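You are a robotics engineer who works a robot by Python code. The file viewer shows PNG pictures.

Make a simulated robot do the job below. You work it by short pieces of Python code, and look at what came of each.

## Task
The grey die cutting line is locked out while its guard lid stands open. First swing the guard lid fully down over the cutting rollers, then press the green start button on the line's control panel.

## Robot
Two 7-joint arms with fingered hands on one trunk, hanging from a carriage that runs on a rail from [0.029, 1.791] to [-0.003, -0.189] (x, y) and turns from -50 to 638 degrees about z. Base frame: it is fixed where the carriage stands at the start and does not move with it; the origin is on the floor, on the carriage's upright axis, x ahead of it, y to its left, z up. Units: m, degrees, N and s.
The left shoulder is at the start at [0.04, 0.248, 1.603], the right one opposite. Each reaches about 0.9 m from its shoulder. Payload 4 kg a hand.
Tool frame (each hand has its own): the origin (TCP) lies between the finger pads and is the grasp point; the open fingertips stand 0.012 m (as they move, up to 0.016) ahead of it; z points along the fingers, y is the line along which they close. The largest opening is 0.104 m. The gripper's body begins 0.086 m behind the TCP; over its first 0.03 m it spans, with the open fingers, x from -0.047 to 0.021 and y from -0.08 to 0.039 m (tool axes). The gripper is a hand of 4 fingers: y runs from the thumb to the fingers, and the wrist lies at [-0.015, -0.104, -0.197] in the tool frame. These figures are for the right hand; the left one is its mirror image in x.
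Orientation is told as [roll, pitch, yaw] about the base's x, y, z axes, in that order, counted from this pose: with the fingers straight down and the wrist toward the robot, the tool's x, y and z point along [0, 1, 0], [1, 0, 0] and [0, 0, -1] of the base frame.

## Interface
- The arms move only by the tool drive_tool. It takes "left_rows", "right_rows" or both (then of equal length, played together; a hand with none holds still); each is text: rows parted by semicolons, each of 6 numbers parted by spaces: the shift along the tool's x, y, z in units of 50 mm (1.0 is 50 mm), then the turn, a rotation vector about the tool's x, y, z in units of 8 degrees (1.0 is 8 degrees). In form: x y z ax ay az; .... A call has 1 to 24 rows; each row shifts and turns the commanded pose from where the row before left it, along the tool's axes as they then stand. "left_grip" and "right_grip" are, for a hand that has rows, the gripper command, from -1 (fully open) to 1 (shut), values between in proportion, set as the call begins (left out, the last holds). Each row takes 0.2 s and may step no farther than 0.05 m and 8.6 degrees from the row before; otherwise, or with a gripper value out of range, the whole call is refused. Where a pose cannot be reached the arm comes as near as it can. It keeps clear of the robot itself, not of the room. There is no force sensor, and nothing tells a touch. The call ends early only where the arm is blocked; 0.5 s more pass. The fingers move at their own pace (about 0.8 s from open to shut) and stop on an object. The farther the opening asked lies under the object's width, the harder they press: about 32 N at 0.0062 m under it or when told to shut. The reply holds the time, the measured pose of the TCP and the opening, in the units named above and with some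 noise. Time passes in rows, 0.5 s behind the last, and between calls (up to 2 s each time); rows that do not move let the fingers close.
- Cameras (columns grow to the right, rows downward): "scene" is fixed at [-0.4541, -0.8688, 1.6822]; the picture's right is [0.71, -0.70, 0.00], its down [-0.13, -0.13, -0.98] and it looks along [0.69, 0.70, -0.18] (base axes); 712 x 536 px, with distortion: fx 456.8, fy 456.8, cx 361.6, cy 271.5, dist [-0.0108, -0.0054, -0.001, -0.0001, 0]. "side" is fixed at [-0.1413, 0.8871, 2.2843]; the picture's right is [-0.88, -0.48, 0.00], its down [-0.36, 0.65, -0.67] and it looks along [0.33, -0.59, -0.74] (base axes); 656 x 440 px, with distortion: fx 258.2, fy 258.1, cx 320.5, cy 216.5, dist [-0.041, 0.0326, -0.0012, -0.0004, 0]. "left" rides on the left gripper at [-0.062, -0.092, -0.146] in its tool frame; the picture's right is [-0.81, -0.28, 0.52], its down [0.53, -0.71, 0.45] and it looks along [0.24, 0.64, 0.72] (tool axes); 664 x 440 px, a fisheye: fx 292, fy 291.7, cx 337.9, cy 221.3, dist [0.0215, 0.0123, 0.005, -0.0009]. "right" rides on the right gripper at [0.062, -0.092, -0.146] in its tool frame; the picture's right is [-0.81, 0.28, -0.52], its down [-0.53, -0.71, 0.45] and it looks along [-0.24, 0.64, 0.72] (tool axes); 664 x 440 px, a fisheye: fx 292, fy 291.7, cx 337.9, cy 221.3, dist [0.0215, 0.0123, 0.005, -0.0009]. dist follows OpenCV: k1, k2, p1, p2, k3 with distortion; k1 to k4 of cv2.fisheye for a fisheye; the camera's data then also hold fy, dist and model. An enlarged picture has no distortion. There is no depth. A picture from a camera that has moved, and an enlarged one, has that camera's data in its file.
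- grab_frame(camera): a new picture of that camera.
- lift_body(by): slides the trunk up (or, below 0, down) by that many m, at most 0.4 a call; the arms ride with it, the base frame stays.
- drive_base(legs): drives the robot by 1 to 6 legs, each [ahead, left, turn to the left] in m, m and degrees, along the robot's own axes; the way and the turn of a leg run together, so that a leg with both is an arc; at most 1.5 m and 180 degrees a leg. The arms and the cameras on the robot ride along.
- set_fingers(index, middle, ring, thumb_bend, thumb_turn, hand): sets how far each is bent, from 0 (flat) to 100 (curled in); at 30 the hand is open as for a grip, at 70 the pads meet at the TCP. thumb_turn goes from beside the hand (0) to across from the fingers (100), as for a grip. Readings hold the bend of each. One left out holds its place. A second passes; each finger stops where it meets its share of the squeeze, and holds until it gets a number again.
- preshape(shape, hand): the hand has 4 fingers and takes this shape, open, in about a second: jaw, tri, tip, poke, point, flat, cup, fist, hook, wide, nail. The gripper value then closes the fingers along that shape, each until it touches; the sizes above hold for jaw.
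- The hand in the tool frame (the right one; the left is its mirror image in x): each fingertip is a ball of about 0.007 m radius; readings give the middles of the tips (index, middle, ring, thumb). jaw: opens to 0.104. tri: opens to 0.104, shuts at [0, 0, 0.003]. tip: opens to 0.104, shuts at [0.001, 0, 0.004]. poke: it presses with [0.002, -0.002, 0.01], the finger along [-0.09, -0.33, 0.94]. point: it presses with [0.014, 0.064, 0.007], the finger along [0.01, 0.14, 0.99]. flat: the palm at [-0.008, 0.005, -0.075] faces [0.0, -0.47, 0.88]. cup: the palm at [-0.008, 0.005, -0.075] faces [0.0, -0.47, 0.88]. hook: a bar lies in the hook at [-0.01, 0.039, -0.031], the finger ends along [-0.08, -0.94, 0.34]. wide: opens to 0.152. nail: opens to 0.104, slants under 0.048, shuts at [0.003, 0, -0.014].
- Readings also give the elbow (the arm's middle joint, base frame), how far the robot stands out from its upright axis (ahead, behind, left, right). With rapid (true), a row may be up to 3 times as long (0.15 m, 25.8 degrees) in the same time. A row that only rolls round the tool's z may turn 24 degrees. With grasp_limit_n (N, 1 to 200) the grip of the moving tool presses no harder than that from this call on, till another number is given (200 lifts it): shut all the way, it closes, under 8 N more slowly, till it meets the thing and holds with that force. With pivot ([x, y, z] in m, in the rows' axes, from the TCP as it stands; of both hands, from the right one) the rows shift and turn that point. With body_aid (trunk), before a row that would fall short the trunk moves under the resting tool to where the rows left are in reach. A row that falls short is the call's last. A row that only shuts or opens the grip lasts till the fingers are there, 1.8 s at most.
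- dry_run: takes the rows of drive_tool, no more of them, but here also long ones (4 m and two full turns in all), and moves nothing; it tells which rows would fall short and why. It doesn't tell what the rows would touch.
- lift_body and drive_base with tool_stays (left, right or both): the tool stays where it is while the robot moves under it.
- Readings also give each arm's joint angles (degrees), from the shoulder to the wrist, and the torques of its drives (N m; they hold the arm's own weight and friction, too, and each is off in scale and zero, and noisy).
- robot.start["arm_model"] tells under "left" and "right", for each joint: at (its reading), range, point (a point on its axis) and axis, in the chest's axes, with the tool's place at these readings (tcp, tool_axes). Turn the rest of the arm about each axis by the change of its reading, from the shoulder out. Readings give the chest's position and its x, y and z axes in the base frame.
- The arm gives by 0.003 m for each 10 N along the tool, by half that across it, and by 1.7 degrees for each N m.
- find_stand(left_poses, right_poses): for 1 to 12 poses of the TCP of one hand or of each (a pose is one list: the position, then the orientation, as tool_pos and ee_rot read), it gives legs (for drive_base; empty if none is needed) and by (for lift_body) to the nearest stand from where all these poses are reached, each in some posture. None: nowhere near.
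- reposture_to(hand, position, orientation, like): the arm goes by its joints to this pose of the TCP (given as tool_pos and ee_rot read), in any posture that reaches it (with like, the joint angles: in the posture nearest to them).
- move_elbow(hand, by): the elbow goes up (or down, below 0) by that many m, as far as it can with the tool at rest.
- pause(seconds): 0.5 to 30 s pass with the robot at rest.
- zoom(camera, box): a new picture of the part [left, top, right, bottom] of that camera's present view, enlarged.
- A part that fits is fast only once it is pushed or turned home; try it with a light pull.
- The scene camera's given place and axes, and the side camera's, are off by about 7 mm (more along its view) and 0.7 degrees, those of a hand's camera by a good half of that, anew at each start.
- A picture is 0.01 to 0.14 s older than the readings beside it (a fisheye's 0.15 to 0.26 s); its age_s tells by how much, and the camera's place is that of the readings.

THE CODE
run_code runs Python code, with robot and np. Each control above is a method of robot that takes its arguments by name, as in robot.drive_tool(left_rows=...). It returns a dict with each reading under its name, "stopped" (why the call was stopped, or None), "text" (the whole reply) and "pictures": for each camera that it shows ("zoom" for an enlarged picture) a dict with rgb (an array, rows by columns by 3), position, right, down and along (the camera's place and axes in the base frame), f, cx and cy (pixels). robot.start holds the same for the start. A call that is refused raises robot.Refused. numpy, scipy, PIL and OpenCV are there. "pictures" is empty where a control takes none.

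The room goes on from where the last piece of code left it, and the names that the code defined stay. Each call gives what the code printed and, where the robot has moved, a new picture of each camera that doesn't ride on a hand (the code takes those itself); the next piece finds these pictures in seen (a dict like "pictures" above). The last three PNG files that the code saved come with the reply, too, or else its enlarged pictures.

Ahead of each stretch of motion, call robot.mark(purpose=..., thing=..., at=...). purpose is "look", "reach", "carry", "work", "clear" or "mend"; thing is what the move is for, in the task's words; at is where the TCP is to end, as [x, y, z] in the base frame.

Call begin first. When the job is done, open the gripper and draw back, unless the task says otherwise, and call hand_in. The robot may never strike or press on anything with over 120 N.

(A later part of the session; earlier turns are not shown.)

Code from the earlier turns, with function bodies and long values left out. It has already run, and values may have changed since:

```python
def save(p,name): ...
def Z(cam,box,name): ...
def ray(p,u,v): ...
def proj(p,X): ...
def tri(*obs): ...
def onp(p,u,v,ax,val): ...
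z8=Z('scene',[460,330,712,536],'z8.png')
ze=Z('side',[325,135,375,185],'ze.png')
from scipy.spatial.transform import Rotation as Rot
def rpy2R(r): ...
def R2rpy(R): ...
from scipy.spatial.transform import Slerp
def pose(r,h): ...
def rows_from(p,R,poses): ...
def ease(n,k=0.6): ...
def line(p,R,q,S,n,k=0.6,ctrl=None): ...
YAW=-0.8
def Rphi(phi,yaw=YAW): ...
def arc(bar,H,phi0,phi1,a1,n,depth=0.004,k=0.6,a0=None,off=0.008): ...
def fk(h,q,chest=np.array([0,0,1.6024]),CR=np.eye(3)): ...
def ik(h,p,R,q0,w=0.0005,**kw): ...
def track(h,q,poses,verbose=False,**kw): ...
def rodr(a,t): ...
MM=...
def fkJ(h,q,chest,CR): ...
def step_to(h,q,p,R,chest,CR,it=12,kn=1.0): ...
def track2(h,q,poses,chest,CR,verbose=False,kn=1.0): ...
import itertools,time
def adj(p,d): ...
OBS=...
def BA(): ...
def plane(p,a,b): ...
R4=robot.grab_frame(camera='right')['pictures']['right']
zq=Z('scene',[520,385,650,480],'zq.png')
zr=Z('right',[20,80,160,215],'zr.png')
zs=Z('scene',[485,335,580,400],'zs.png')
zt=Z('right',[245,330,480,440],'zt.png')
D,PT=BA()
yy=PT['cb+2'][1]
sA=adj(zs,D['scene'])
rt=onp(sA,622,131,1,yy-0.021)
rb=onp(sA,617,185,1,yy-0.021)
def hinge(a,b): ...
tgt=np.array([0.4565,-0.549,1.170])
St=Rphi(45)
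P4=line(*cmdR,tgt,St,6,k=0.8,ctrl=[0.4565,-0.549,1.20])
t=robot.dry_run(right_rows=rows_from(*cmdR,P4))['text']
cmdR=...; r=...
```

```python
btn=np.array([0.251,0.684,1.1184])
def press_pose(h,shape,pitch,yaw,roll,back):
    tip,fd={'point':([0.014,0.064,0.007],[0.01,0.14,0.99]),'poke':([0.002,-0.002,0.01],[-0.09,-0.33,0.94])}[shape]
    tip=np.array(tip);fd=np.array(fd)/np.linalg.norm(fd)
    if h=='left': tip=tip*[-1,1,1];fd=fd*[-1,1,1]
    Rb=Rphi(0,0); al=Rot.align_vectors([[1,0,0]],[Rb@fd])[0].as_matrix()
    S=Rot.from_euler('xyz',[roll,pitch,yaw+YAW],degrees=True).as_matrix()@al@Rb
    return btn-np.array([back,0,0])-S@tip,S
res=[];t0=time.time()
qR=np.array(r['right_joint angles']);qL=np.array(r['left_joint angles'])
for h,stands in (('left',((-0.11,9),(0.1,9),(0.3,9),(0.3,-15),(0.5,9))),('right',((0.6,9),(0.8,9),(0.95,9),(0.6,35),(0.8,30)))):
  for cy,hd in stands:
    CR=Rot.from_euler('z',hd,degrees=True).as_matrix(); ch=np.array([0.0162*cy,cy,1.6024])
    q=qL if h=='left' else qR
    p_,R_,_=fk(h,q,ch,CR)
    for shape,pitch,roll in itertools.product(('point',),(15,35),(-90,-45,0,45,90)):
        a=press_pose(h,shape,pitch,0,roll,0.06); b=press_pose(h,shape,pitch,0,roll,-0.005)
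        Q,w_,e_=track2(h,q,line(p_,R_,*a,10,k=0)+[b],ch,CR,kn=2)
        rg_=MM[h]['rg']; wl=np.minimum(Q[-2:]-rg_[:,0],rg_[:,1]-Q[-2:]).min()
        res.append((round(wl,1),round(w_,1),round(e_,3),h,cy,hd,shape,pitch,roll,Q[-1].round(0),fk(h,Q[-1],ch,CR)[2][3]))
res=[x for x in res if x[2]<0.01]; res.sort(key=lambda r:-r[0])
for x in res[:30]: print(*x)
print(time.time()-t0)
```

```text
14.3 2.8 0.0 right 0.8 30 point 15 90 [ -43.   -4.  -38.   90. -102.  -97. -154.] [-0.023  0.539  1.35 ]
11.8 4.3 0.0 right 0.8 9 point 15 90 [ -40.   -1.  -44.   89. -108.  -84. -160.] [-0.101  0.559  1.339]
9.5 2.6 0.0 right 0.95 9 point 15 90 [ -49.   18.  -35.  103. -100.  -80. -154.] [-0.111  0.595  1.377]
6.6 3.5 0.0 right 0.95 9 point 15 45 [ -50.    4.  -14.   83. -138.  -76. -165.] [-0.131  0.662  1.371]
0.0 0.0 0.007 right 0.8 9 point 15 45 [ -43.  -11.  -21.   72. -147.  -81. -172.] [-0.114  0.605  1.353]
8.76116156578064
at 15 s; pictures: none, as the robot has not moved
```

```python
res=[];t0=time.time()
for h,stands in (('left',((-0.11,9,0),(0.1,9,0),(0.3,9,0),(0.5,9,0),(0.3,-15,0),(0.3,9,-0.2),(0.5,9,-0.2))),('right',((0.6,9,0),(0.8,9,0),(0.95,9,0),(0.8,30,0)))):
  for cy,hd,dz in stands:
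    CR=Rot.from_euler('z',hd,degrees=True).as_matrix(); ch=np.array([0.0162*cy,cy,1.6024+dz])
    q=qL if h=='left' else qR; sg=-1 if h=='left' else 1
    p_,R_,_=fk(h,q,ch,CR)
    for shape,pitch,roll in itertools.product(('point','poke'),(5,25),(90,130,170)):
        a=press_pose(h,shape,pitch,0,sg*roll,0.06); b=press_pose(h,shape,pitch,0,sg*roll,-0.005)
        ctrl=None if h=='right' else [0.3,a[0][1],p_[2]-0.15]
        Q,w_,e_=track2(h,q,line(p_,R_,*a,10,k=0,ctrl=ctrl)+[b],ch,CR,kn=2)
        rg_=MM[h]['rg']; wl=np.minimum(Q[-2:]-rg_[:,0],rg_[:,1]-Q[-2:]).min()
        res.append((round(wl,1),round(w_,1),round(e_,3),h,cy,hd,dz,shape,pitch,roll,Q[-1].round(0),fk(h,Q[-1],ch,CR)[2][3]))
res.sort(key=lambda r:-r[0])
for h in ('left','right'):
  for x in [x for x in res if x[3]==h][:16]: print(*x)
print(time.time()-t0)
```

```text
22.8 14.9 0.0 left -0.11 9 0 poke 25 170 [  66.   88. -114.   72.  -82.   30.  -25.] [-0.02   0.466  1.574]
20.0 2.9 0.0 left 0.1 9 0 poke 25 170 [  65.   95. -116.  113. -135.   41.   34.] [-0.054  0.672  1.59 ]
9.7 0.0 0.11 left 0.5 9 0 poke 25 170 [  69.   30. -129.  129. -145.   83.  106.] [0.249 0.934 1.478]
4.7 4.7 0.0 left -0.11 9 0 point 25 170 [  93.   98. -140.   75.  -19.   22.  -95.] [-0.076  0.458  1.577]
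2.6 0.0 0.099 left 0.5 9 0 poke 25 130 [  68.    1. -140.  113. -127.  106.  102.] [0.298 0.784 1.457]
2.1 2.1 0.0 left 0.1 9 0 point 25 170 [ 101.  118. -145.  117. -138.   19.    9.] [-0.171  0.623  1.552]
0.0 0.0 0.276 left -0.11 9 0 point 5 90 [ 168.  147. -123.   70.  -64.   45. -172.] [-0.069  0.332  1.346]
0.0 0.0 0.027 left -0.11 9 0 point 5 130 [ 148.  147. -146.   73.  -49.   25. -152.] [-0.148  0.312  1.366]
0.0 0.0 0.008 left -0.11 9 0 point 5 170 [ 145.  133. -147.   67.  -55.   43.  -99.] [-0.138  0.37   1.415]
0.0 0.0 0.162 left -0.11 9 0 point 25 90 [ 155.  147. -137.   76.  -73.   25. -172.] [-0.121  0.319  1.357]
0.0 0.0 0.074 left -0.11 9 0 point 25 130 [  98.  101. -147.   86.  -76.  -15.  -75.] [-0.093  0.453  1.571]
0.0 0.0 0.152 left -0.11 9 0 poke 5 90 [ 165.  147. -147.   56. -139.  -33.  -96.] [-0.073  0.323  1.342]
0.0 0.0 0.082 left -0.11 9 0 poke 5 130 [ 156.  147. -146.   79. -163.   18.  -46.] [-0.112  0.318  1.351]
0.0 0.0 0.099 left -0.11 9 0 poke 5 170 [  76.   88. -138.   71.   11.   11. -109.] [-0.026  0.465  1.573]
0.0 0.0 0.155 left -0.11 9 0 poke 25 90 [ 158.  147. -147.   71. -108.  -17. -142.] [-0.103  0.319  1.348]
0.0 0.0 0.055 left -0.11 9 0 poke 25 130 [ 155.  147. -147.   84. -164.   39.  -42.] [-0.116  0.317  1.353]
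23.0 4.7 0.0 right 0.8 9 0 point 5 130 [ -36.   10.  -54.  103.  -92.  -85. -131.] [-0.079  0.501  1.331]
21.6 0.0 0.014 right 0.8 9 0 point 5 170 [ -35.   29.  -59.  122.  -75.  -77. -100.] [-0.045  0.405  1.35 ]
19.7 4.7 0.0 right 0.8 9 0 point 5 90 [ -35.   -2.  -44.   79. -114.  -90. -150.] [-0.08   0.567  1.325]
19.7 0.0 0.02 right 0.8 9 0 point 25 130 [ -35.   11.  -54.  116.  -71.  -89. -152.] [-0.071  0.496  1.328]
19.1 2.2 0.0 right 0.8 30 0 point 5 170 [-42.  28. -56. 122. -78. -91. -87.] [0.072 0.4   1.369]
18.8 4.8 0.0 right 0.8 9 0 poke 5 130 [ -36.   -1.  -43.  101.  -80.  -96. -135.] [-0.085  0.562  1.329]
18.8 0.0 0.085 right 0.8 9 0 poke 5 170 [ -35.   21.  -49.  125.  -45.  -85. -115.] [-0.053  0.44   1.336]
17.9 4.3 0.0 right 0.6 9 0 point 5 170 [ -24.   -5.  -67.   94.  -80.  -81. -106.] [-0.04   0.396  1.305]
17.3 0.1 0.0 right 0.8 30 0 point 25 130 [ -43.   10.  -47.  119.  -72.  -96. -140.] [0.009 0.473 1.353]
17.2 4.7 0.0 right 0.95 9 0 poke 5 90 [ -42.    1.  -22.   90. -106.  -94. -141.] [-0.101  0.689  1.342]
16.7 6.1 0.0 right 0.8 30 0 point 5 130 [ -43.    6.  -46.  104.  -91.  -95. -122.] [-0.001  0.491  1.351]
16.0 0.0 0.108 right 0.6 9 0 point 25 170 [ -21.   -7.  -63.  105.  -58.  -89. -124.] [-0.025  0.411  1.301]
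14.9 5.9 0.0 right 0.95 9 0 point 5 90 [ -45.   15.  -35.   94. -107.  -84. -143.] [-0.099  0.61   1.359]
13.9 0.0 0.005 right 0.95 9 0 point 5 130 [ -44.   34.  -47.  116.  -82.  -84. -121.] [-0.057  0.521  1.385]
13.8 0.0 0.048 right 0.6 9 0 poke 5 170 [ -21.   -9.  -60.   96.  -54.  -92. -113.] [-0.022  0.422  1.302]
12.9 0.0 0.048 right 0.95 9 0 poke 25 130 [ -43.   21.  -32.  125.  -51. -100. -153.] [-0.077  0.58   1.358]
13.186161994934082
at 15 s; pictures: none, as the robot has not moved
```

```python
St=cmdR[1]; p0=np.array([0.4595,-0.5495,1.1785])
end=np.array([0.335,-0.535,1.305]); Se=Rphi(52)
P5=[(p0,St),(p0,St),(p0,St)]+line(p0,St,end,Se,8,k=0.85,ctrl=p0-St[:,2]*0.09)
t=robot.dry_run(right_rows=rows_from(*cmdR,P5))['text']; print(t)
if t.startswith('every'):
    robot.mark(purpose='clear',thing='guard lid',at=[float(x) for x in end])
    r=robot.drive_tool(right_rows=rows_from(*cmdR,P5),right_grip=0.42); cmdR=P5[-1]
    print(r['text'])
    R6=robot.grab_frame(camera='right')['pictures']['right']; save(R6,'right6.png')
    zp3=Z('scene',[460,320,712,510],'zp3.png'); zq3=Z('scene',[160,295,270,385],'zq3.png')
```

```text
right hand would fall short: row 9, 10, 11 (row 9: joint 1, 5 at its end (1 is at the shoulder); short by 0.029 m and 1.0 degrees; another posture of the arm reaches the last pose; with body_aid the robot looks for a place from which the rows are in reach)
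right fingertips at the last pose, as now bent (base frame): [[0.342, -0.53, 1.304], [0.338, -0.547, 1.305], [0.34, -0.563, 1.31], [0.332, -0.535, 1.301]]
at 15 s; pictures: scene, side
```

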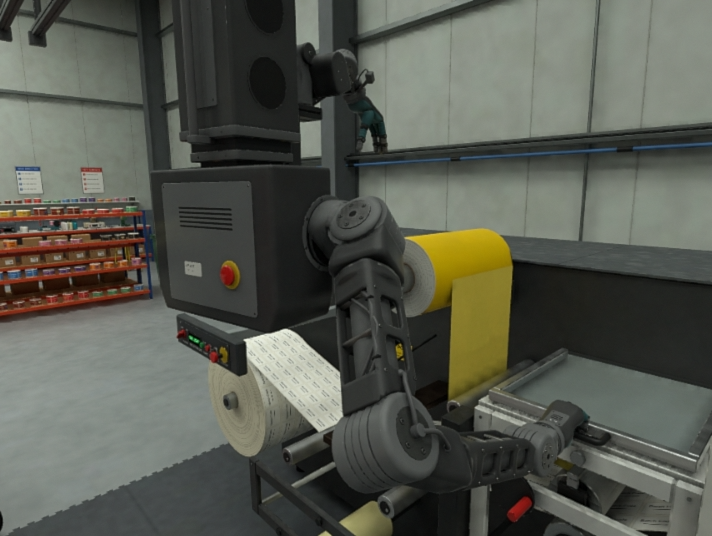

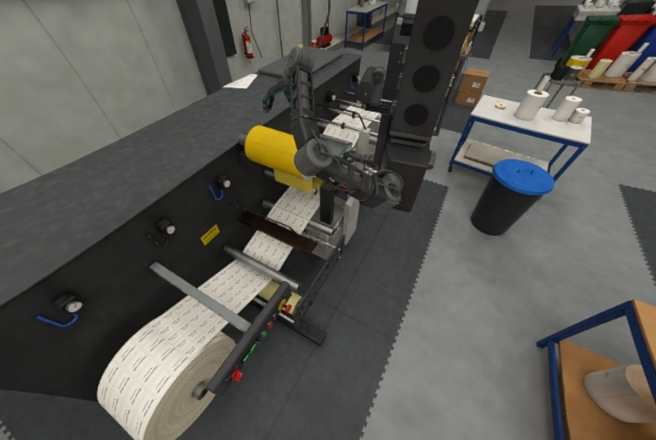

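```python
ok=False
for end,ph in (([0.39,-0.545,1.34],68),([0.41,-0.55,1.35],68),([0.42,-0.55,1.34],60)):
    end=np.array(end); Se=Rphi(ph)
    P5=[(p0,St),(p0,St),(p0,St)]+line(p0,St,end,Se,8,k=0.85,ctrl=p0-St[:,2]*0.06)
    t=robot.dry_run(right_rows=rows_from(*cmdR,P5))['text']; print(end,t)
    if t.startswith('every'): ok=True;break
if ok:
    robot.mark(purpose='clear',thing='guard lid',at=[float(x) for x in end])
    r=robot.drive_tool(right_rows=rows_from(*cmdR,P5),right_grip=0.42); cmdR=P5[-1]
    print(r['text'])
    R6=robot.grab_frame(camera='right')['pictures']['right']; save(R6,'right6.png')
    zp3=Z('scene',[460,320,712,510],'zp3.png'); zq3=Z('scene',[160,295,270,385],'zq3.png')
```

```text
[ 0.39  -0.545  1.34 ] every row is in reach
right fingertips at the last pose, as now bent (base frame): [[0.397, -0.54, 1.338], [0.393, -0.557, 1.339], [0.396, -0.573, 1.344], [0.386, -0.545, 1.338]]
clock: 17.4
left_tool_pos: [0.503, 0.0502, 1.7897]
left_ee_rot: [-0.1, 0.1, 9.4]
left_finger_gap: 0.1038
left_shape: jaw
left_bend: [30.0, 30.0, 30.0, 30.0, 97.0]
left_fingertips: [[-0.0062, 0.0582, 0.0026], [0.0113, 0.059, 0.004], [0.0282, 0.06, -0.0002], [0.0, -0.0596, 0.0023]]
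left_joint angles: [127.0, 24.3, -77.8, 78.7, -92.4, 101.9, -125.8]
left_joint torques: [16.6, 2.05, 7.16, -3.61, -0.57, -0.53, -0.06]
left_elbow: [0.2191, 0.2838, 1.7963]
right_tool_pos: [0.3896, -0.5465, 1.3397]
right_ee_rot: [0.1, -21.9, -1.0]
right_finger_gap: 0.0305
right_shape: jaw
right_bend: [58.0, 59.0, 58.0, 58.0, 100.0]
right_fingertips: [[0.006, 0.0214, 0.0043], [-0.011, 0.0218, 0.0037], [-0.0273, 0.0226, 0.0008], [-0.0013, -0.0226, 0.0033]]
right_joint angles: [-67.1, 29.4, 56.0, 141.9, -129.5, 34.4, -168.1]
right_joint torques: [-3.75, 5.49, 3.86, 4.44, -0.05, -0.92, -0.06]
right_elbow: [-0.1336, -0.5666, 1.4827]
right joints allow a turn about the tool's z of: [0.0, 0.0]
trunk travel left (down, up): [-0.725, 0.038]
robot x, y, heading: [-0.003, -0.1118, 9.3]
stands out: [0.601, 0.271, 0.431, 0.538]
chest position: [-0.0018, -0.1118, 1.6037]
chest axes: [[0.987, 0.1606, 0.0], [-0.1606, 0.987, -0.0001], [0.0, 0.0001, 1.0]]
zp3.png (539, 712, 3) {'position': array([-0.454, -0.869,  1.682]), 'right': array([ 0.712, -0.702,  0.   ]), 'down': array([-0.126, -0.128, -0.984]), 'along': array([ 0.691,  0.701, -0.179]), 'f': 1264.0, 'cx': -272.7, 'cy': -133.4, 'age_s': 0.095}
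zq3.png (539, 712, 3) {'position': array([-0.454, -0.869,  1.682]), 'right': array([ 0.712, -0.702,  0.   ]), 'down': array([-0.126, -0.128, -0.984]), 'along': array([ 0.691,  0.701, -0.179]), 'f': 2722.1, 'cx': 1231.9, 'cy': -140.5, 'age_s': 0.095}
at 17 s; pictures: scene, side, right6.png, zp3.png, zq3.png
```

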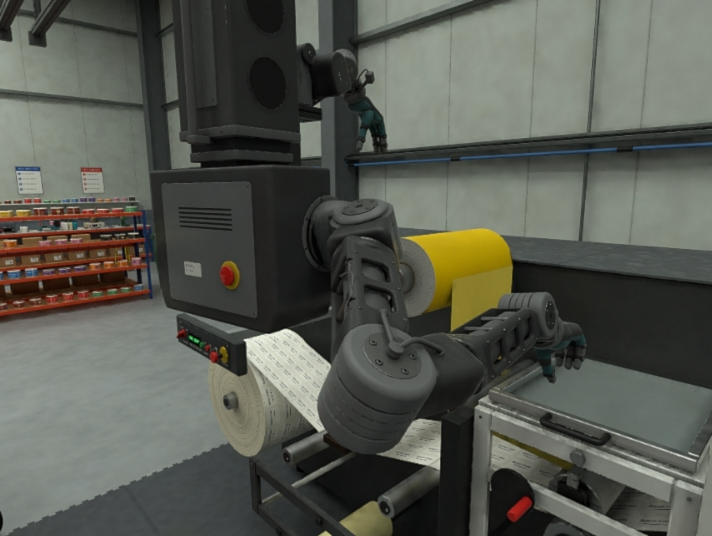

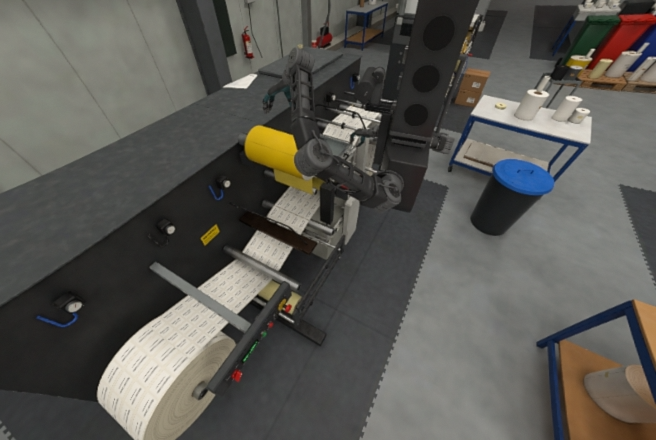

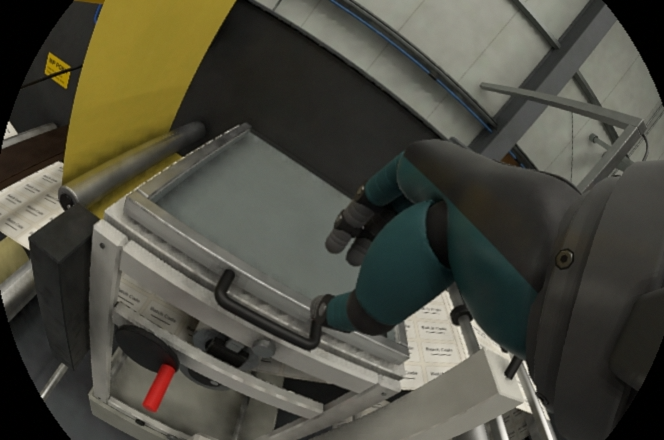

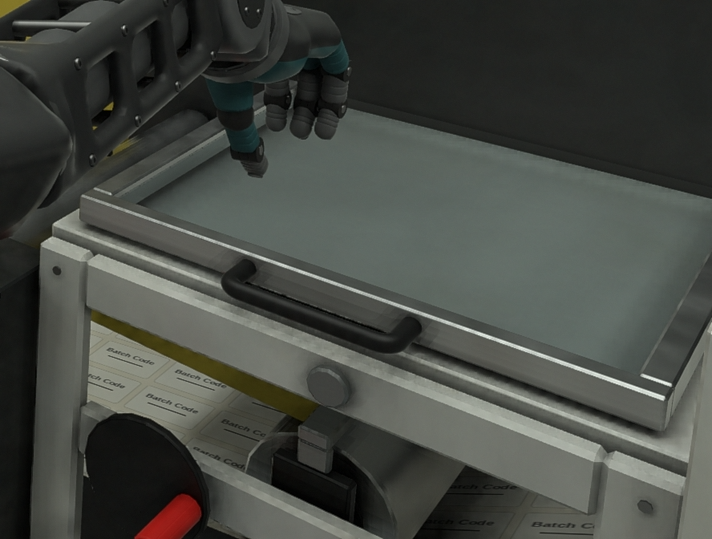

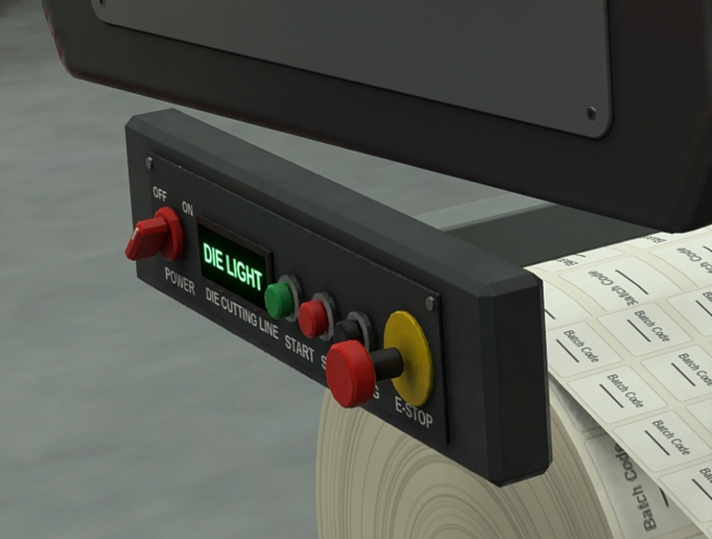

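```python
ch=np.array(r['chest position']);CR=np.array(r['chest axes']).T
qL=np.array(r['left_joint angles']); pL,RL=pose(r,'left'); print(fk('left',qL,ch,CR)[0],pL)
res=[]
for pitch,yaw,roll in itertools.product((0,10),(0,15,25),(140,155,170,178)):
    a=press_pose('left','poke',pitch,yaw,-roll,0.05); b=press_pose('left','poke',pitch,yaw,-roll,-0.006)
    PP=line(pL,RL,*a,16,k=0,ctrl=[0.25,0.65,1.65])+[b]
    Q,w_,e_=track2('left',qL,PP,ch,CR,kn=1.5)
    rg_=MM['left']['rg']; wl=np.minimum(Q[-2:]-rg_[:,0],rg_[:,1]-Q[-2:]).min()
    pts=fk('left',Q[-1],ch,CR)[2]
    print(pitch,yaw,roll,round(wl),round(w_),round(e_,3),Q[-1].round(0),'step',np.abs(np.diff(Q,axis=0)).max().round(),pts[3],pts[5],np.degrees(Rot.from_matrix(RL.T@a[1]).magnitude()).round())
```

```text
[0.503 0.05  1.791] [0.503 0.05  1.79 ]
0 0 140 0 0 0.028 [ 155.  147. -147.   76. -140.   19.  -52.] step 15.0 [-0.121  0.314  1.355] [0.095 0.567 1.237] 153.0
0 0 155 0 0 0.151 [ 142.  130. -147.   77. -116.   20.  -42.] step 24.0 [-0.143  0.379  1.432] [0.086 0.62  1.314] 161.0
0 0 170 0 0 0.202 [ 117.  103. -147.   74.  -25.   13.  -88.] step 18.0 [-0.09   0.45   1.556] [0.137 0.651 1.376] 170.0
0 0 178 0 0 0.157 [  76.   83. -145.   63.   30.   25. -118.] step 51.0 [-0.005  0.463  1.566] [0.097 0.646 1.282] 174.0
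0 15 140 0 0 0.095 [ 159.  147. -147.   83. -164.   30.  -16.] step 15.0 [-0.103  0.317  1.349] [0.146 0.557 1.282] 164.0
0 15 155 0 0 0.029 [ 155.  147. -147.   82. -152.   35.  -21.] step 16.0 [-0.119  0.315  1.355] [0.12  0.558 1.264] 173.0
0 15 170 0 0 0.74 [  15.   88.  -75.   94. -164.   30. -172.] step 27.0 [-0.035  0.462  1.564] [0.14  0.485 1.259] 178.0
0 15 178 0 0 0.863 [  42.   94.  -90.   92. -128.   11. -172.] step 17.0 [-0.047  0.462  1.596] [0.18  0.54  1.337] 174.0
0 25 140 0 0 0.154 [ 159.  147. -147.   85. -164.   39.    7.] step 15.0 [-0.102  0.317  1.349] [0.154 0.553 1.293] 172.0
0 25 155 0 0 0.613 [  54.   76. -119.   88. -164.   53. -172.] step 18.0 [0.024 0.456 1.529] [0.177 0.444 1.212] 179.0
0 25 170 0 0 0.664 [  24.   87.  -81.   91. -164.   30. -172.] step 24.0 [-0.03   0.462  1.56 ] [0.159 0.493 1.264] 170.0
0 25 178 0 0 0.728 [  20.   90.  -76.   89. -164.   14. -172.] step 42.0 [-0.038  0.463  1.579] [0.148 0.528 1.286] 165.0
10 0 140 0 0 0.018 [ 155.  147. -147.   80. -153.   31.  -45.] step 15.0 [-0.12   0.314  1.355] [0.112 0.56  1.256] 149.0
10 0 155 0 0 0.133 [ 100.   92. -147.   80. -164.    8.   60.] step 50.0 [-0.043  0.462  1.58 ] [0.169 0.597 1.332] 159.0
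10 0 170 2 2 0.0 [  69.   88. -126.   71.  -35.   12.  -66.] step 46.0 [-0.028  0.463  1.574] [0.126 0.624 1.3  ] 168.0
10 0 178 10 10 0.0 [  66.   87. -123.   66.  -24.   22.  -73.] step 45.0 [-0.021  0.463  1.57 ] [0.128 0.646 1.307] 173.0
10 15 140 0 0 0.081 [ 157.  147. -147.   84. -164.   41.  -15.] step 15.0 [-0.11   0.316  1.351] [0.143 0.553 1.283] 162.0
10 15 155 0 0 0.085 [  70.   87. -128.   83. -161.   22.   65.] step 42.0 [-0.022  0.463  1.572] [0.152 0.554 1.279] 171.0
10 15 170 0 0 0.825 [  59.   89. -105.   92. -132.   26. -172.] step 16.0 [-0.029  0.464  1.579] [0.211 0.518 1.326] 179.0
10 15 178 13 0 0.897 [  70.   89. -124.   74.  -58.   15.  -26.] step 120.0 [-0.03   0.463  1.576] [0.142 0.614 1.307] 174.0
10 25 140 0 0 0.062 [  62.   80. -122.   84. -164.   45.   73.] step 35.0 [0.01  0.461 1.552] [0.185 0.506 1.249] 170.0
10 25 155 2 2 0.0 [  65.   85. -121.   84. -153.   31.   66.] step 36.0 [-0.013  0.463  1.567] [0.176 0.538 1.279] 180.0
10 25 170 0 0 0.754 [  63.   87. -110.   90. -136.   30. -172.] step 15.0 [-0.016  0.464  1.572] [0.219 0.512 1.313] 170.0
10 25 178 0 0 0.818 [  72.   88. -114.   87. -115.   29. -172.] step 15.0 [-0.02   0.464  1.58 ] [0.235 0.541 1.348] 165.0
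at 17 s; pictures: none, as the robot has not moved
```

```python
rg_=MM['left']['rg']; res=[];t0=time.time()
rng=np.random.default_rng(1)
for pitch,yaw,roll in itertools.product((0,12),(-10,10,25),(90,120,150,180,210)):
    b=press_pose('left','poke',pitch,yaw,-roll,0.0); found=[]
    for i in range(14):
        q0=rng.uniform(rg_[:,0]+20,rg_[:,1]-20)
        q,e,pts=step_to('left',q0,*b,ch,CR,it=45,kn=1.0)
        if e<0.001:
            m=np.minimum(q-rg_[:,0],rg_[:,1]-q).min()
            if all(np.abs(q-f).max()>25 for f in found):
                found.append(q); res.append((round(np.abs(q-qL).max()),round(np.abs(q-qL).sum()),round(m),pitch,yaw,roll,q.round(0),pts[3],pts[5]))
res=[x for x in res if x[2]>=8]; res.sort(key=lambda x:x[1])
for x in res[:30]: print(*x)
print(time.time()-t0)
```

```text
78 376 13 12 -10 180 [  73.   83. -134.   58.  -14.   32.  -88.] [-0.003  0.463  1.566] [0.125 0.673 1.313]
102 381 35 12 10 210 [ 25.  75. -72.  37. -21.  61. -56.] [0.003 0.451 1.508] [0.121 0.717 1.308]
111 387 25 0 -10 180 [  54.   81. -122.   52.   19.   39. -115.] [-0.001  0.46   1.544] [0.088 0.68  1.283]
148 394 26 0 -10 150 [   4.   16.   70.   69. -138.   59. -108.] [0.013 0.261 1.302] [0.073 0.604 1.244]
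130 395 32 12 25 180 [  63.   89. -115.   77.  -79.   18.    4.] [-0.032  0.463  1.578] [0.154 0.603 1.313]
110 396 33 0 10 210 [ 17.  74. -69.  35.  -4.  61. -72.] [-0.006  0.446  1.493] [0.085 0.711 1.278]
130 398 39 0 -10 180 [  -0.   36.   52.   52. -125.   75.  -83.] [-0.018  0.352  1.357] [0.088 0.68  1.283]
145 399 48 0 -10 150 [ -18.   30.   44.   69. -113.   40.  -91.] [-0.092  0.307  1.339] [0.073 0.604 1.244]
145 402 48 0 -10 180 [-18.  53.  23.  52. -85.  57. -78.] [-0.074  0.397  1.417] [0.088 0.68  1.283]
144 404 18 0 -10 120 [   0.   11.   67.   65. -101.   33. -154.] [-0.005  0.232  1.291] [0.064 0.557 1.171]
93 404 31 12 10 210 [  51.   75. -116.   37.    1.   60.  -63.] [0.026 0.454 1.524] [0.121 0.717 1.308]
118 406 14 0 10 180 [  69.   87. -133.   70.   25.   16. -108.] [-0.026  0.463  1.571] [0.099 0.625 1.283]
108 406 33 0 10 210 [  36.   74. -103.   35.   15.   61.  -78.] [0.012 0.45  1.504] [0.085 0.711 1.278]
134 406 21 12 -10 150 [  -7.   22.   53.   75. -143.   55.  -88.] [-0.043  0.279  1.312] [0.103 0.598 1.275]
137 407 45 12 -10 180 [ -10.   45.   35.   58. -118.   70.  -67.] [-0.052  0.377  1.386] [0.125 0.673 1.313]
128 408 35 12 10 210 [ -1.  59.   9.  37. -83.  75. -44.] [-0.019  0.421  1.439] [0.121 0.717 1.308]
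124 409 33 0 10 210 [   3.   47.   39.   35. -105.   81.  -57.] [-0.009  0.392  1.398] [0.085 0.711 1.278]
123 414 55 0 -10 150 [ 24.  85. -92.  69. -90. -21. -24.] [-0.03   0.46   1.549] [0.073 0.604 1.244]
125 414 31 12 10 150 [  58.   88. -116.   83.   11.  -23. -116.] [-0.028  0.463  1.571] [0.141 0.553 1.275]
142 416 43 12 10 90 [ -15.   24.   24.   61. -109.  -33. -129.] [-0.075  0.274  1.315] [0.116 0.495 1.118]
137 417 24 0 10 180 [   0.   23.   59.   70. -140.   71.  -62.] [-0.011  0.291  1.315] [0.099 0.625 1.283]
92 417 28 12 25 210 [  58.   83. -119.   55.   -0.   44.  -51.] [-0.004  0.462  1.556] [0.117 0.682 1.308]
126 419 35 12 10 210 [  1.  68. -19.  37. -55.  67. -47.] [-0.018  0.438  1.473] [0.121 0.717 1.308]
149 421 63 0 -10 120 [  9.  75. -79.  65. -60. -47. -71.] [-0.028  0.445  1.493] [0.064 0.557 1.171]
156 422 21 12 -10 120 [  11.    6.   79.   72. -132.   41. -151.] [0.051 0.213 1.291] [0.079 0.554 1.203]
127 425 33 0 10 210 [  0.  69. -33.  35. -28.  62. -65.] [-0.023  0.438  1.474] [0.085 0.711 1.278]
110 425 58 0 25 180 [ 17.  89. -76.  78. -56.  -1. -18.] [-0.037  0.462  1.573] [0.12  0.588 1.283]
120 426 27 0 25 210 [  52.   82. -120.   56.   27.   42.  -78.] [-0.009  0.461  1.549] [0.084 0.667 1.278]
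157 427 60 0 10 120 [ 11.  74. -75.  74. -29. -55. -93.] [-0.022  0.445  1.49 ] [0.119 0.501 1.171]
128 427 24 0 10 150 [  57.   85. -123.   81.  -27.  -27.  -70.] [-0.019  0.462  1.561] [0.112 0.548 1.244]
20.85786724090576
at 17 s; pictures: none, as the robot has not moved
```

```python
def resample(poses,p,R,dmax=0.046,amax=8.0):
    allp=[(p,R)]+poses; s=[0]
    for (a,A_),(b,B_) in zip(allp[:-1],allp[1:]):
        s.append(s[-1]+max(np.linalg.norm(b-a)/dmax,np.degrees(Rot.from_matrix(A_.T@B_).magnitude())/amax)+1e-9)
    s=np.array(s);n=int(np.ceil(s[-1]));u=np.linspace(0,s[-1],n+1)[1:]
    sl=Slerp(s,Rot.from_matrix([x[1] for x in allp]));P=np.array([x[0] for x in allp])
    return [(np.array([np.interp(x,s,P[:,k]) for k in range(3)]),sl(min(x,s[-1])).as_matrix()) for x in u]
a=press_pose('left','poke',6,-5,-180,0.07); b=press_pose('left','poke',6,-5,-180,-0.008)
for q0 in ([-5,45,35,56,-110,68,-70],[60,82,-122,55,0,38,-95],[25,78,-65,55,-35,40,-70]):
    qb,e=ik('left',*a,q0,chest=ch,CR=CR); print(qb.round(0),e)
    JP=[fk('left',qL+(qb-qL)*t,ch,CR) for t in np.linspace(0,1,41)]
    for P,Rr_,pts in JP[::5]:
        d=(a[0]-pL)/np.linalg.norm(a[0]-pL); v=P-pL
        print(P,R2rpy(Rr_).round(0),'elbow',pts[3],'wrist',pts[5],'off',round(np.linalg.norm(v-d*np.clip(v@d,0,np.linalg.norm(a[0]-pL))),2))
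    PP=resample([(x[0],x[1]) for x in JP[1:-1]]+[a],pL,RL); print(len(PP))
    print(robot.dry_run(left_rows=rows_from(pL,RL,PP[1::2]+[a,b]))['text'])
```

```text
[ -22.   40.   47.   63. -111.   68.  -70.] 7.285159169691007e-06
[0.503 0.05  1.791] [-0. -0.  9.] elbow [0.22  0.283 1.794] wrist [0.398 0.048 1.988] off 0.0
[0.547 0.047 1.74 ] [-20.   9.  10.] elbow [0.258 0.303 1.713] wrist [0.46  0.115 1.934] off 0.06
[0.59  0.077 1.682] [-40.  21.  13.] elbow [0.269 0.319 1.624] wrist [0.513 0.202 1.85 ] off 0.13
[0.625 0.141 1.602] [-58.  35.  18.] elbow [0.252 0.332 1.536] wrist [0.54  0.298 1.736] off 0.19
[0.635 0.234 1.495] [-73.  51.  24.] elbow [0.208 0.341 1.458] wrist [0.525 0.396 1.603] off 0.25
[0.6   0.345 1.368] [-81.  67.  37.] elbow [0.142 0.347 1.398] wrist [0.459 0.486 1.469] off 0.27
[0.506 0.464 1.243] [-60.  79.  78.] elbow [0.062 0.35  1.363] wrist [0.344 0.563 1.362] off 0.25
[0.357 0.579 1.152] [ -4.  76. 155.] elbow [-0.024  0.351  1.356] wrist [0.195 0.622 1.301] off 0.15
[0.171 0.682 1.121] [ -3.  65. 176.] elbow [-0.105  0.351  1.378] wrist [0.037 0.664 1.299] off 0.0
30
every row is in reach
left fingertips at the last pose, as now bent (base frame): [[0.229, 0.692, 1.067], [0.229, 0.675, 1.066], [0.225, 0.658, 1.066], [0.278, 0.682, 1.173]]
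[  57.   90. -125.   63.   10.   31. -109.] 1.3595659309662701e-05
[0.503 0.05  1.791] [-0. -0.  9.] elbow [0.22  0.283 1.794] wrist [0.398 0.048 1.988] off 0.0
[0.539 0.092 1.696] [-14.  16.  11.] elbow [0.224 0.327 1.744] wrist [0.479 0.145 1.905] off 0.07
[0.558 0.136 1.605] [-30.  32.  14.] elbow [0.215 0.366 1.693] wrist [0.528 0.244 1.798] off 0.13
[0.565 0.188 1.516] [-47.  46.  17.] elbow [0.191 0.399 1.645] wrist [0.537 0.341 1.677] off 0.18
[0.559 0.257 1.425] [-63.  60.  22.] elbow [0.155 0.425 1.605] wrist [0.504 0.432 1.554] off 0.22
[0.528 0.347 1.331] [-73.  73.  34.] elbow [0.109 0.445 1.576] wrist [0.429 0.512 1.444] off 0.23
[0.46  0.454 1.237] [-46.  82.  84.] elbow [0.058 0.457 1.561] wrist [0.319 0.579 1.358] off 0.21
[0.341 0.571 1.159] [  3.  76. 157.] elbow [0.005 0.463 1.561] wrist [0.184 0.63  1.307] off 0.14
[0.171 0.682 1.121] [ -3.  65. 176.] elbow [-0.044  0.462  1.576] wrist [0.037 0.664 1.299] off 0.0
27
every row is in reach
left fingertips at the last pose, as now bent (base frame): [[0.229, 0.692, 1.067], [0.23, 0.675, 1.066], [0.225, 0.658, 1.066], [0.278, 0.682, 1.174]]
[  12.   90.  -80.   63.   11.   31. -109.] 4.809773405372052e-05
[0.503 0.05  1.791] [-0. -0.  9.] elbow [0.22  0.283 1.794] wrist [0.398 0.048 1.988] off 0.0
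[0.54  0.079 1.682] [-19.  19.   8.] elbow [0.235 0.33  1.721] wrist [0.49  0.151 1.888] off 0.09
[0.557 0.113 1.582] [-40.  36.   6.] elbow [0.226 0.368 1.647] wrist [0.54  0.251 1.757] off 0.15
[0.561 0.162 1.485] [-64.  50.   3.] elbow [0.193 0.4   1.584] wrist [0.541 0.345 1.613] off 0.2
[0.549 0.232 1.387] [-89.  64.   1.] elbow [0.144 0.424 1.538] wrist [0.491 0.429 1.476] off 0.23
[0.51  0.326 1.285] [-115.   77.   -3.] elbow [0.086 0.441 1.515] wrist [0.399 0.503 1.365] off 0.24
[0.432 0.438 1.193] [179.  89. -46.] elbow [0.03  0.452 1.516] wrist [0.28  0.566 1.295] off 0.21
[0.314 0.56  1.131] [ 21.  78. 179.] elbow [-0.016  0.459  1.539] wrist [0.152 0.62  1.273] off 0.13
[0.171 0.682 1.121] [ -3.  65. 176.] elbow [-0.043  0.462  1.577] wrist [0.037 0.664 1.299] off 0.0
29
every row is in reach
left fingertips at the last pose, as now bent (base frame): [[0.229, 0.692, 1.067], [0.23, 0.675, 1.065], [0.225, 0.658, 1.066], [0.278, 0.682, 1.173]]
at 17 s; pictures: scene, side
```

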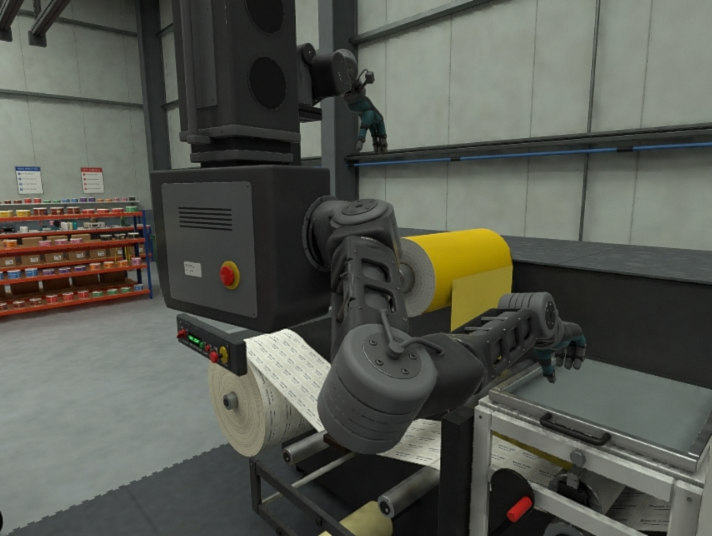

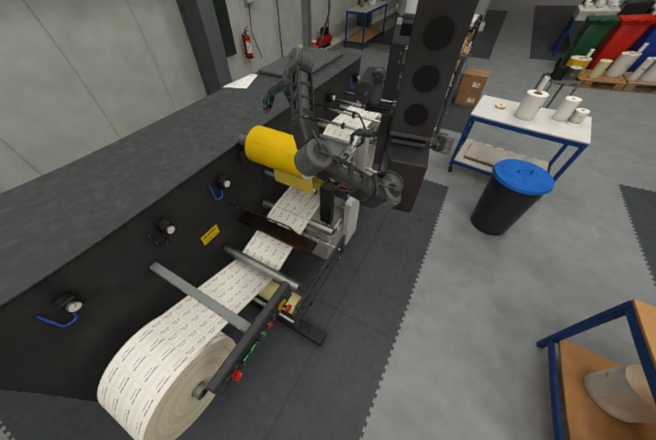

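```python
def bez(P,t): P=np.array(P,float); return (1-t)**3*P[0]+3*(1-t)**2*t*P[1]+3*(1-t)*t*t*P[2]+t**3*P[3]
def boxd(X,lo,hi): return np.linalg.norm(np.maximum(0,np.maximum(np.array(lo)-X,X-np.array(hi))),axis=-1)
HP=np.array([[x,y,z] for x in (-0.023,0.047) for y in (-0.055,0.041) for z in (-0.129,-0.06,0.01)]+[[-0.062,-0.092,-0.146],[-0.09,-0.12,-0.146],[0.015,-0.15,-0.197],[0.015,-0.06,-0.22]])
BOX={'panel':([0.245,0.44,1.04],[0.32,0.95,1.185]),'estop':([0.215,0.50,1.09],[0.27,0.56,1.15]),'arm':([0.3,0.64,1.1],[0.95,0.73,1.18]),'yellow':([0.41,-0.22,1.33],[0.95,0.03,1.58]),'paper':([0.42,0.2,0.6],[0.95,1.15,1.17])}
a=press_pose('left','poke',6,-5,-180,0.085); a=(a[0]+[0,0,0.02],a[1]); a2=press_pose('left','poke',6,-5,-180,0.03); b=press_pose('left','poke',6,-5,-180,-0.008)
cands=[]
for q0 in ([-5,45,35,56,-110,68,-70],[60,82,-122,55,0,38,-95]):
  qb,e=ik('left',*a,q0,chest=ch,CR=CR)
  for c1,c2 in (([0.50,0.35,1.62],[0.14,0.70,1.42]),([0.48,0.25,1.62],[0.14,0.66,1.42])):
    ts=np.linspace(0,1,61)[1:]
    PP=[(bez([pL,c1,c2,a[0]],t),fk('left',qL+(qb-qL)*t,ch,CR)[1]) for t in ts[:-1]]+[a]
    PP=resample(PP,pL,RL,0.0485,8.4)
    cl={k:round(min(boxd(P+HP@S_.T,*v).min() for P,S_ in PP),3) for k,v in BOX.items()}
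    Q,w_,e_=track2('left',qL,PP,ch,CR,kn=1)
    print(len(PP),cl,round(w_),round(e_,3),Q[-1].round(0),np.abs(np.diff(Q,axis=0)).max().round())
    T=PP if len(PP)<=22 else PP[1::2]+[a]
    print(robot.dry_run(left_rows=rows_from(pL,RL,T+[a2,b]))['text'].split('\n')[0])
sl=Slerp([0,1],Rot.from_matrix([RL,a[1]])); print(Rot.from_matrix(a[1]@RL.T).as_rotvec(degrees=True))
for c1,c2 in (([0.50,0.35,1.62],[0.14,0.70,1.42]),([0.48,0.25,1.62],[0.14,0.66,1.42])):
    PP=resample([(bez([pL,c1,c2,a[0]],t),sl(t).as_matrix()) for t in ts],pL,RL,0.0485,8.4)
    cl={k:round(min(boxd(P+HP@S_.T,*v).min() for P,S_ in PP),3) for k,v in BOX.items()}
    Q,w_,e_=track2('left',qL,PP,ch,CR,kn=1)
    print(len(PP),cl,round(w_),round(e_,3),Q[-1].round(0),np.abs(np.diff(Q,axis=0)).max().round())
    T=PP if len(PP)<=22 else PP[1::2]+[a]
    print(robot.dry_run(left_rows=rows_from(pL,RL,T+[a2,b]))['text'].split('\n')[0])
```

```text
24 {'panel': np.float64(0.056), 'estop': np.float64(0.086), 'arm': np.float64(0.111), 'yellow': np.float64(0.176), 'paper': np.float64(0.232)} 18 0.0 [  50.   95. -116.   67.    6.   31. -107.] 10.0
every row is in reach
24 {'panel': np.float64(0.056), 'estop': np.float64(0.086), 'arm': np.float64(0.111), 'yellow': np.float64(0.161), 'paper': np.float64(0.232)} 18 0.0 [  54.   95. -119.   67.    5.   31. -106.] 9.0
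every row is in reach
24 {'panel': np.float64(0.056), 'estop': np.float64(0.086), 'arm': np.float64(0.111), 'yellow': np.float64(0.172), 'paper': np.float64(0.231)} 16 0.0 [  49.   95. -115.   67.    6.   31. -107.] 10.0
every row is in reach
24 {'panel': np.float64(0.056), 'estop': np.float64(0.086), 'arm': np.float64(0.111), 'yellow': np.float64(0.157), 'paper': np.float64(0.232)} 15 0.0 [  54.   95. -119.   67.    5.   31. -106.] 9.0
every row is in reach
[-91.154  -8.548 143.969]
22 {'panel': np.float64(0.056), 'estop': np.float64(0.086), 'arm': np.float64(0.111), 'yellow': np.float64(0.167), 'paper': np.float64(0.232)} 0 0.048 [ 105.  105. -147.   67.  -33.   34.  -85.] 17.0
every row is in reach
22 {'panel': np.float64(0.056), 'estop': np.float64(0.086), 'arm': np.float64(0.111), 'yellow': np.float64(0.15), 'paper': np.float64(0.232)} 0 0.051 [ 108.  107. -147.   68.  -37.   35.  -82.] 15.0
every row is in reach
at 17 s; pictures: scene, side
```

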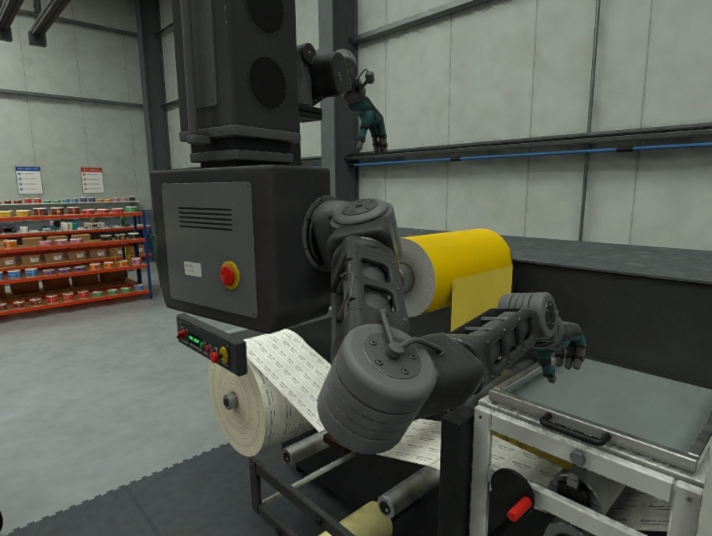

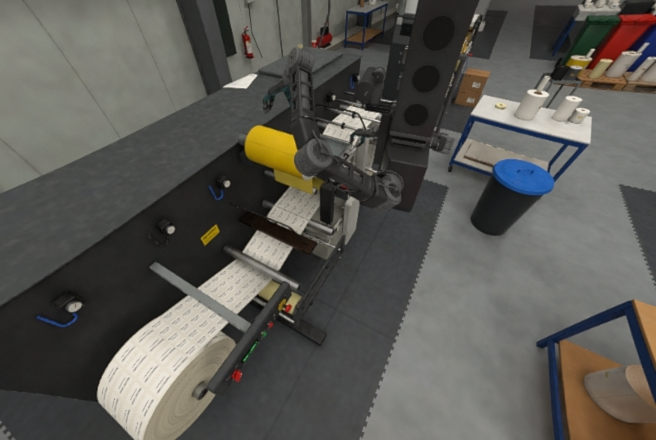

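```python
qb,e=ik('left',*a,[-5,45,35,56,-110,68,-70],chest=ch,CR=CR)
PP=[(bez([pL,[0.50,0.35,1.62],[0.14,0.70,1.42],a[0]],t),fk('left',qL+(qb-qL)*t,ch,CR)[1]) for t in ts[:-1]]+[a]
PP=resample(PP,pL,RL,0.0485,8.4); rowsL=rows_from(pL,RL,PP)
t=robot.dry_run(left_rows=rowsL)['text']; print(len(PP),t)
if t.startswith('every'):
    robot.mark(purpose='reach',thing='green start button',at=[float(x) for x in press_pose('left','poke',6,-5,-180,0.0)[0]])
    r=robot.preshape(shape='poke',hand='left'); print(r['left_fingertips'],r['left_bend'])
    r=robot.drive_tool(left_rows=rowsL); cmdL=PP[-1]; print(r['text']); print(a[0],R2rpy(a[1]))
    L2=robot.grab_frame(camera='left')['pictures']['left']; save(L2,'left2.png'); print(proj(L2,btn))
    zu=Z('scene',[130,270,270,385],'zu.png'); zv=Z('side',[235,290,335,370],'zv.png')
```

```text
24 every row is in reach
left fingertips at the last pose, as now bent (base frame): [[0.136, 0.692, 1.087], [0.137, 0.675, 1.085], [0.132, 0.658, 1.086], [0.185, 0.682, 1.193]]
[[-0.0008, 0.0071, 0.0047], [0.0086, -0.0028, -0.0453], [0.025, -0.0075, -0.0505], [-0.0106, 0.0012, -0.038]] [65.0, 92.0, 92.0, 100.0, 94.0]
clock: 24.4
left_tool_pos: [0.1542, 0.6816, 1.1383]
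left_ee_rot: [-3.7, 64.8, 176.1]
left_finger_gap: 0.0
left_shape: poke
left_bend: [71.0, 93.0, 95.0, 100.0, 100.0]
left_fingertips: [[-0.0022, 0.0013, 0.0029], [0.0089, -0.0026, -0.0471], [0.0251, -0.0069, -0.055], [-0.0061, -0.0023, -0.0414]]
left_joint angles: [56.4, 96.5, -120.2, 68.5, 2.2, 30.5, -104.7]
left_joint torques: [1.96, 13.87, 4.86, -4.05, 0.05, 0.03, -0.06]
left_elbow: [-0.0727, 0.4592, 1.589]
right_tool_pos: [0.39, -0.5467, 1.3394]
right_ee_rot: [0.1, -22.0, -1.0]
right_finger_gap: 0.0305
right_shape: jaw
right_bend: [58.0, 59.0, 58.0, 58.0, 100.0]
right_fingertips: [[0.006, 0.0214, 0.0043], [-0.011, 0.0218, 0.0037], [-0.0273, 0.0226, 0.0008], [-0.0013, -0.0226, 0.0033]]
right_joint angles: [-67.3, 29.5, 57.0, 142.2, -128.8, 34.8, -167.9]
right_joint torques: [-3.85, 5.49, 3.98, 4.55, -0.07, -0.92, -0.07]
right_elbow: [-0.1332, -0.5684, 1.4797]
left joints allow a turn about the tool's z of: [30.0, -40.0]
trunk travel left (down, up): [-0.725, 0.038]
robot x, y, heading: [-0.003, -0.1118, 9.3]
stands out: [0.363, 0.271, 0.851, 0.538]
chest position: [-0.0013, -0.1115, 1.598]
chest axes: [[0.987, 0.1607, 0.0001], [-0.1607, 0.987, 0.0], [-0.0001, 0.0, 1.0]]
[0.156 0.682 1.141] [ -3.306  64.721 176.254]
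[405.684 327.379]
zu.png (539, 712, 3) {'position': array([-0.454, -0.869,  1.682]), 'right': array([ 0.712, -0.702,  0.   ]), 'down': array([-0.126, -0.128, -0.984]), 'along': array([ 0.691,  0.701, -0.179]), 'f': 2128.1, 'cx': 1111.0, 'cy': 6.9, 'age_s': 0.105}
zv.png (444, 656, 3) {'position': array([-0.141,  0.887,  2.284]), 'right': array([-0.875, -0.483,  0.   ]), 'down': array([-0.357,  0.647, -0.674]), 'along': array([ 0.326, -0.59 , -0.739]), 'f': 1397.9, 'cx': 522.6, 'cy': -399.8, 'age_s': 0.057}
at 24 s; pictures: scene, side, left2.png, zu.png, zv.png
```

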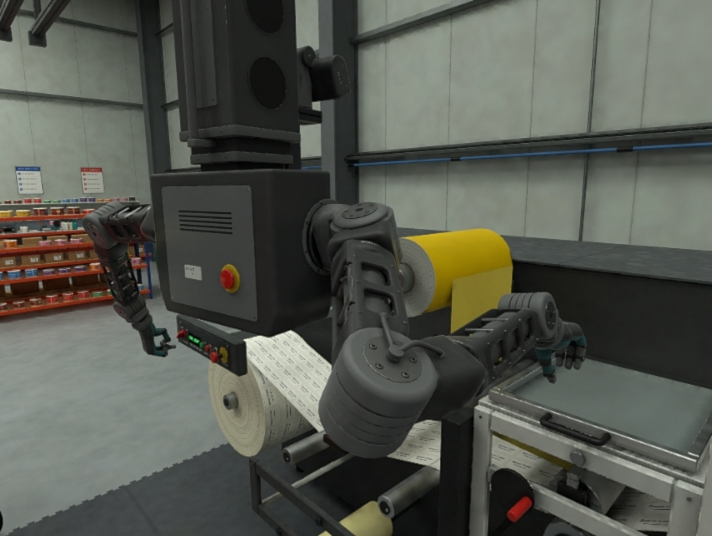

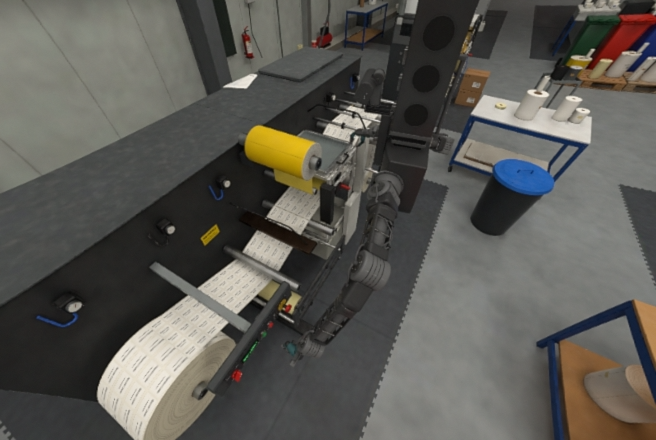

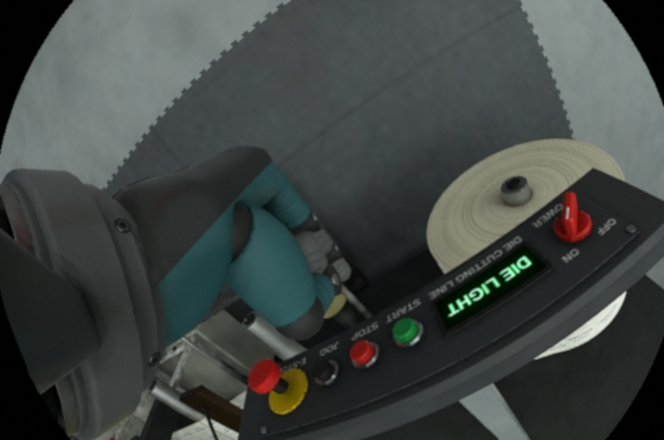

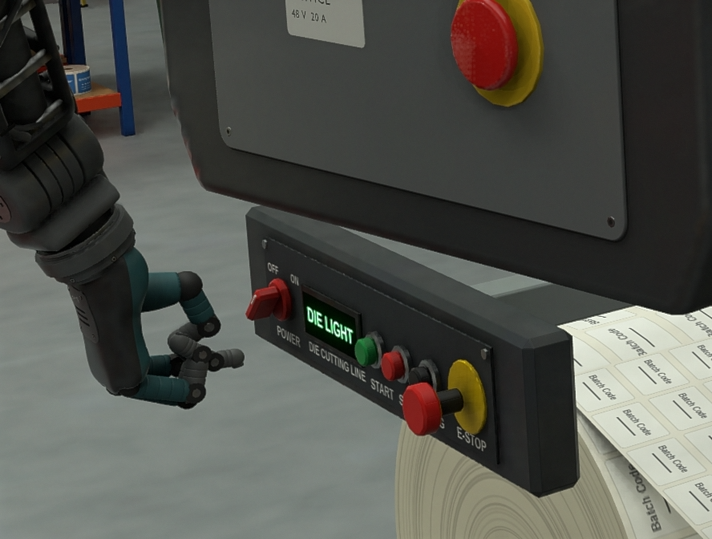

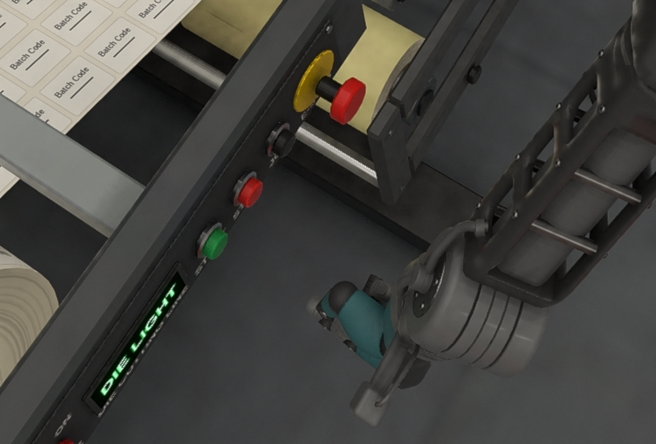

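```python
zw=Z('left',[340,285,460,380],'zw.png'); zx=Z('scene',[150,322,215,368],'zx.png'); zy=Z('side',[252,322,302,362],'zy.png')
pm,Rm=pose(r,'left'); tipc=pm+Rm@np.array(r['left_fingertips'][0]); print(tipc)
print(proj(adj(zx,D['scene']),tipc),proj(adj(zy,D['side']),tipc),proj(adj(zw,D['left']),tipc),proj(adj(zw,D['left']),btn))
```

```text
zw.png (664, 664, 3) {'position': array([0.062, 0.74 , 1.288]), 'right': array([0.593, 0.804, 0.051]), 'down': array([ 0.71 , -0.552,  0.438]), 'along': array([ 0.38 , -0.223, -0.898]), 'f': 1374.8, 'cx': -10.0, 'cy': -258.8, 'age_s': 0.249}
zx.png (539, 712, 3) {'position': array([-0.454, -0.869,  1.682]), 'right': array([ 0.712, -0.702,  0.   ]), 'down': array([-0.126, -0.128, -0.984]), 'along': array([ 0.691,  0.701, -0.179]), 'f': 4964.4, 'cx': 2307.6, 'cy': -532.6, 'age_s': 0.105}
zy.png (444, 656, 3) {'position': array([-0.141,  0.887,  2.284]), 'right': array([-0.875, -0.483,  0.   ]), 'down': array([-0.357,  0.647, -0.674]), 'along': array([ 0.326, -0.59 , -0.739]), 'f': 2784.6, 'cx': 801.7, 'cy': -1147.1, 'age_s': 0.057}
[0.156 0.684 1.136]
[278.652 291.446] [386.514 247.235] [  6.087 -26.192] [323.503 267.742]
at 24 s; pictures: zw.png, zx.png, zy.png
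```

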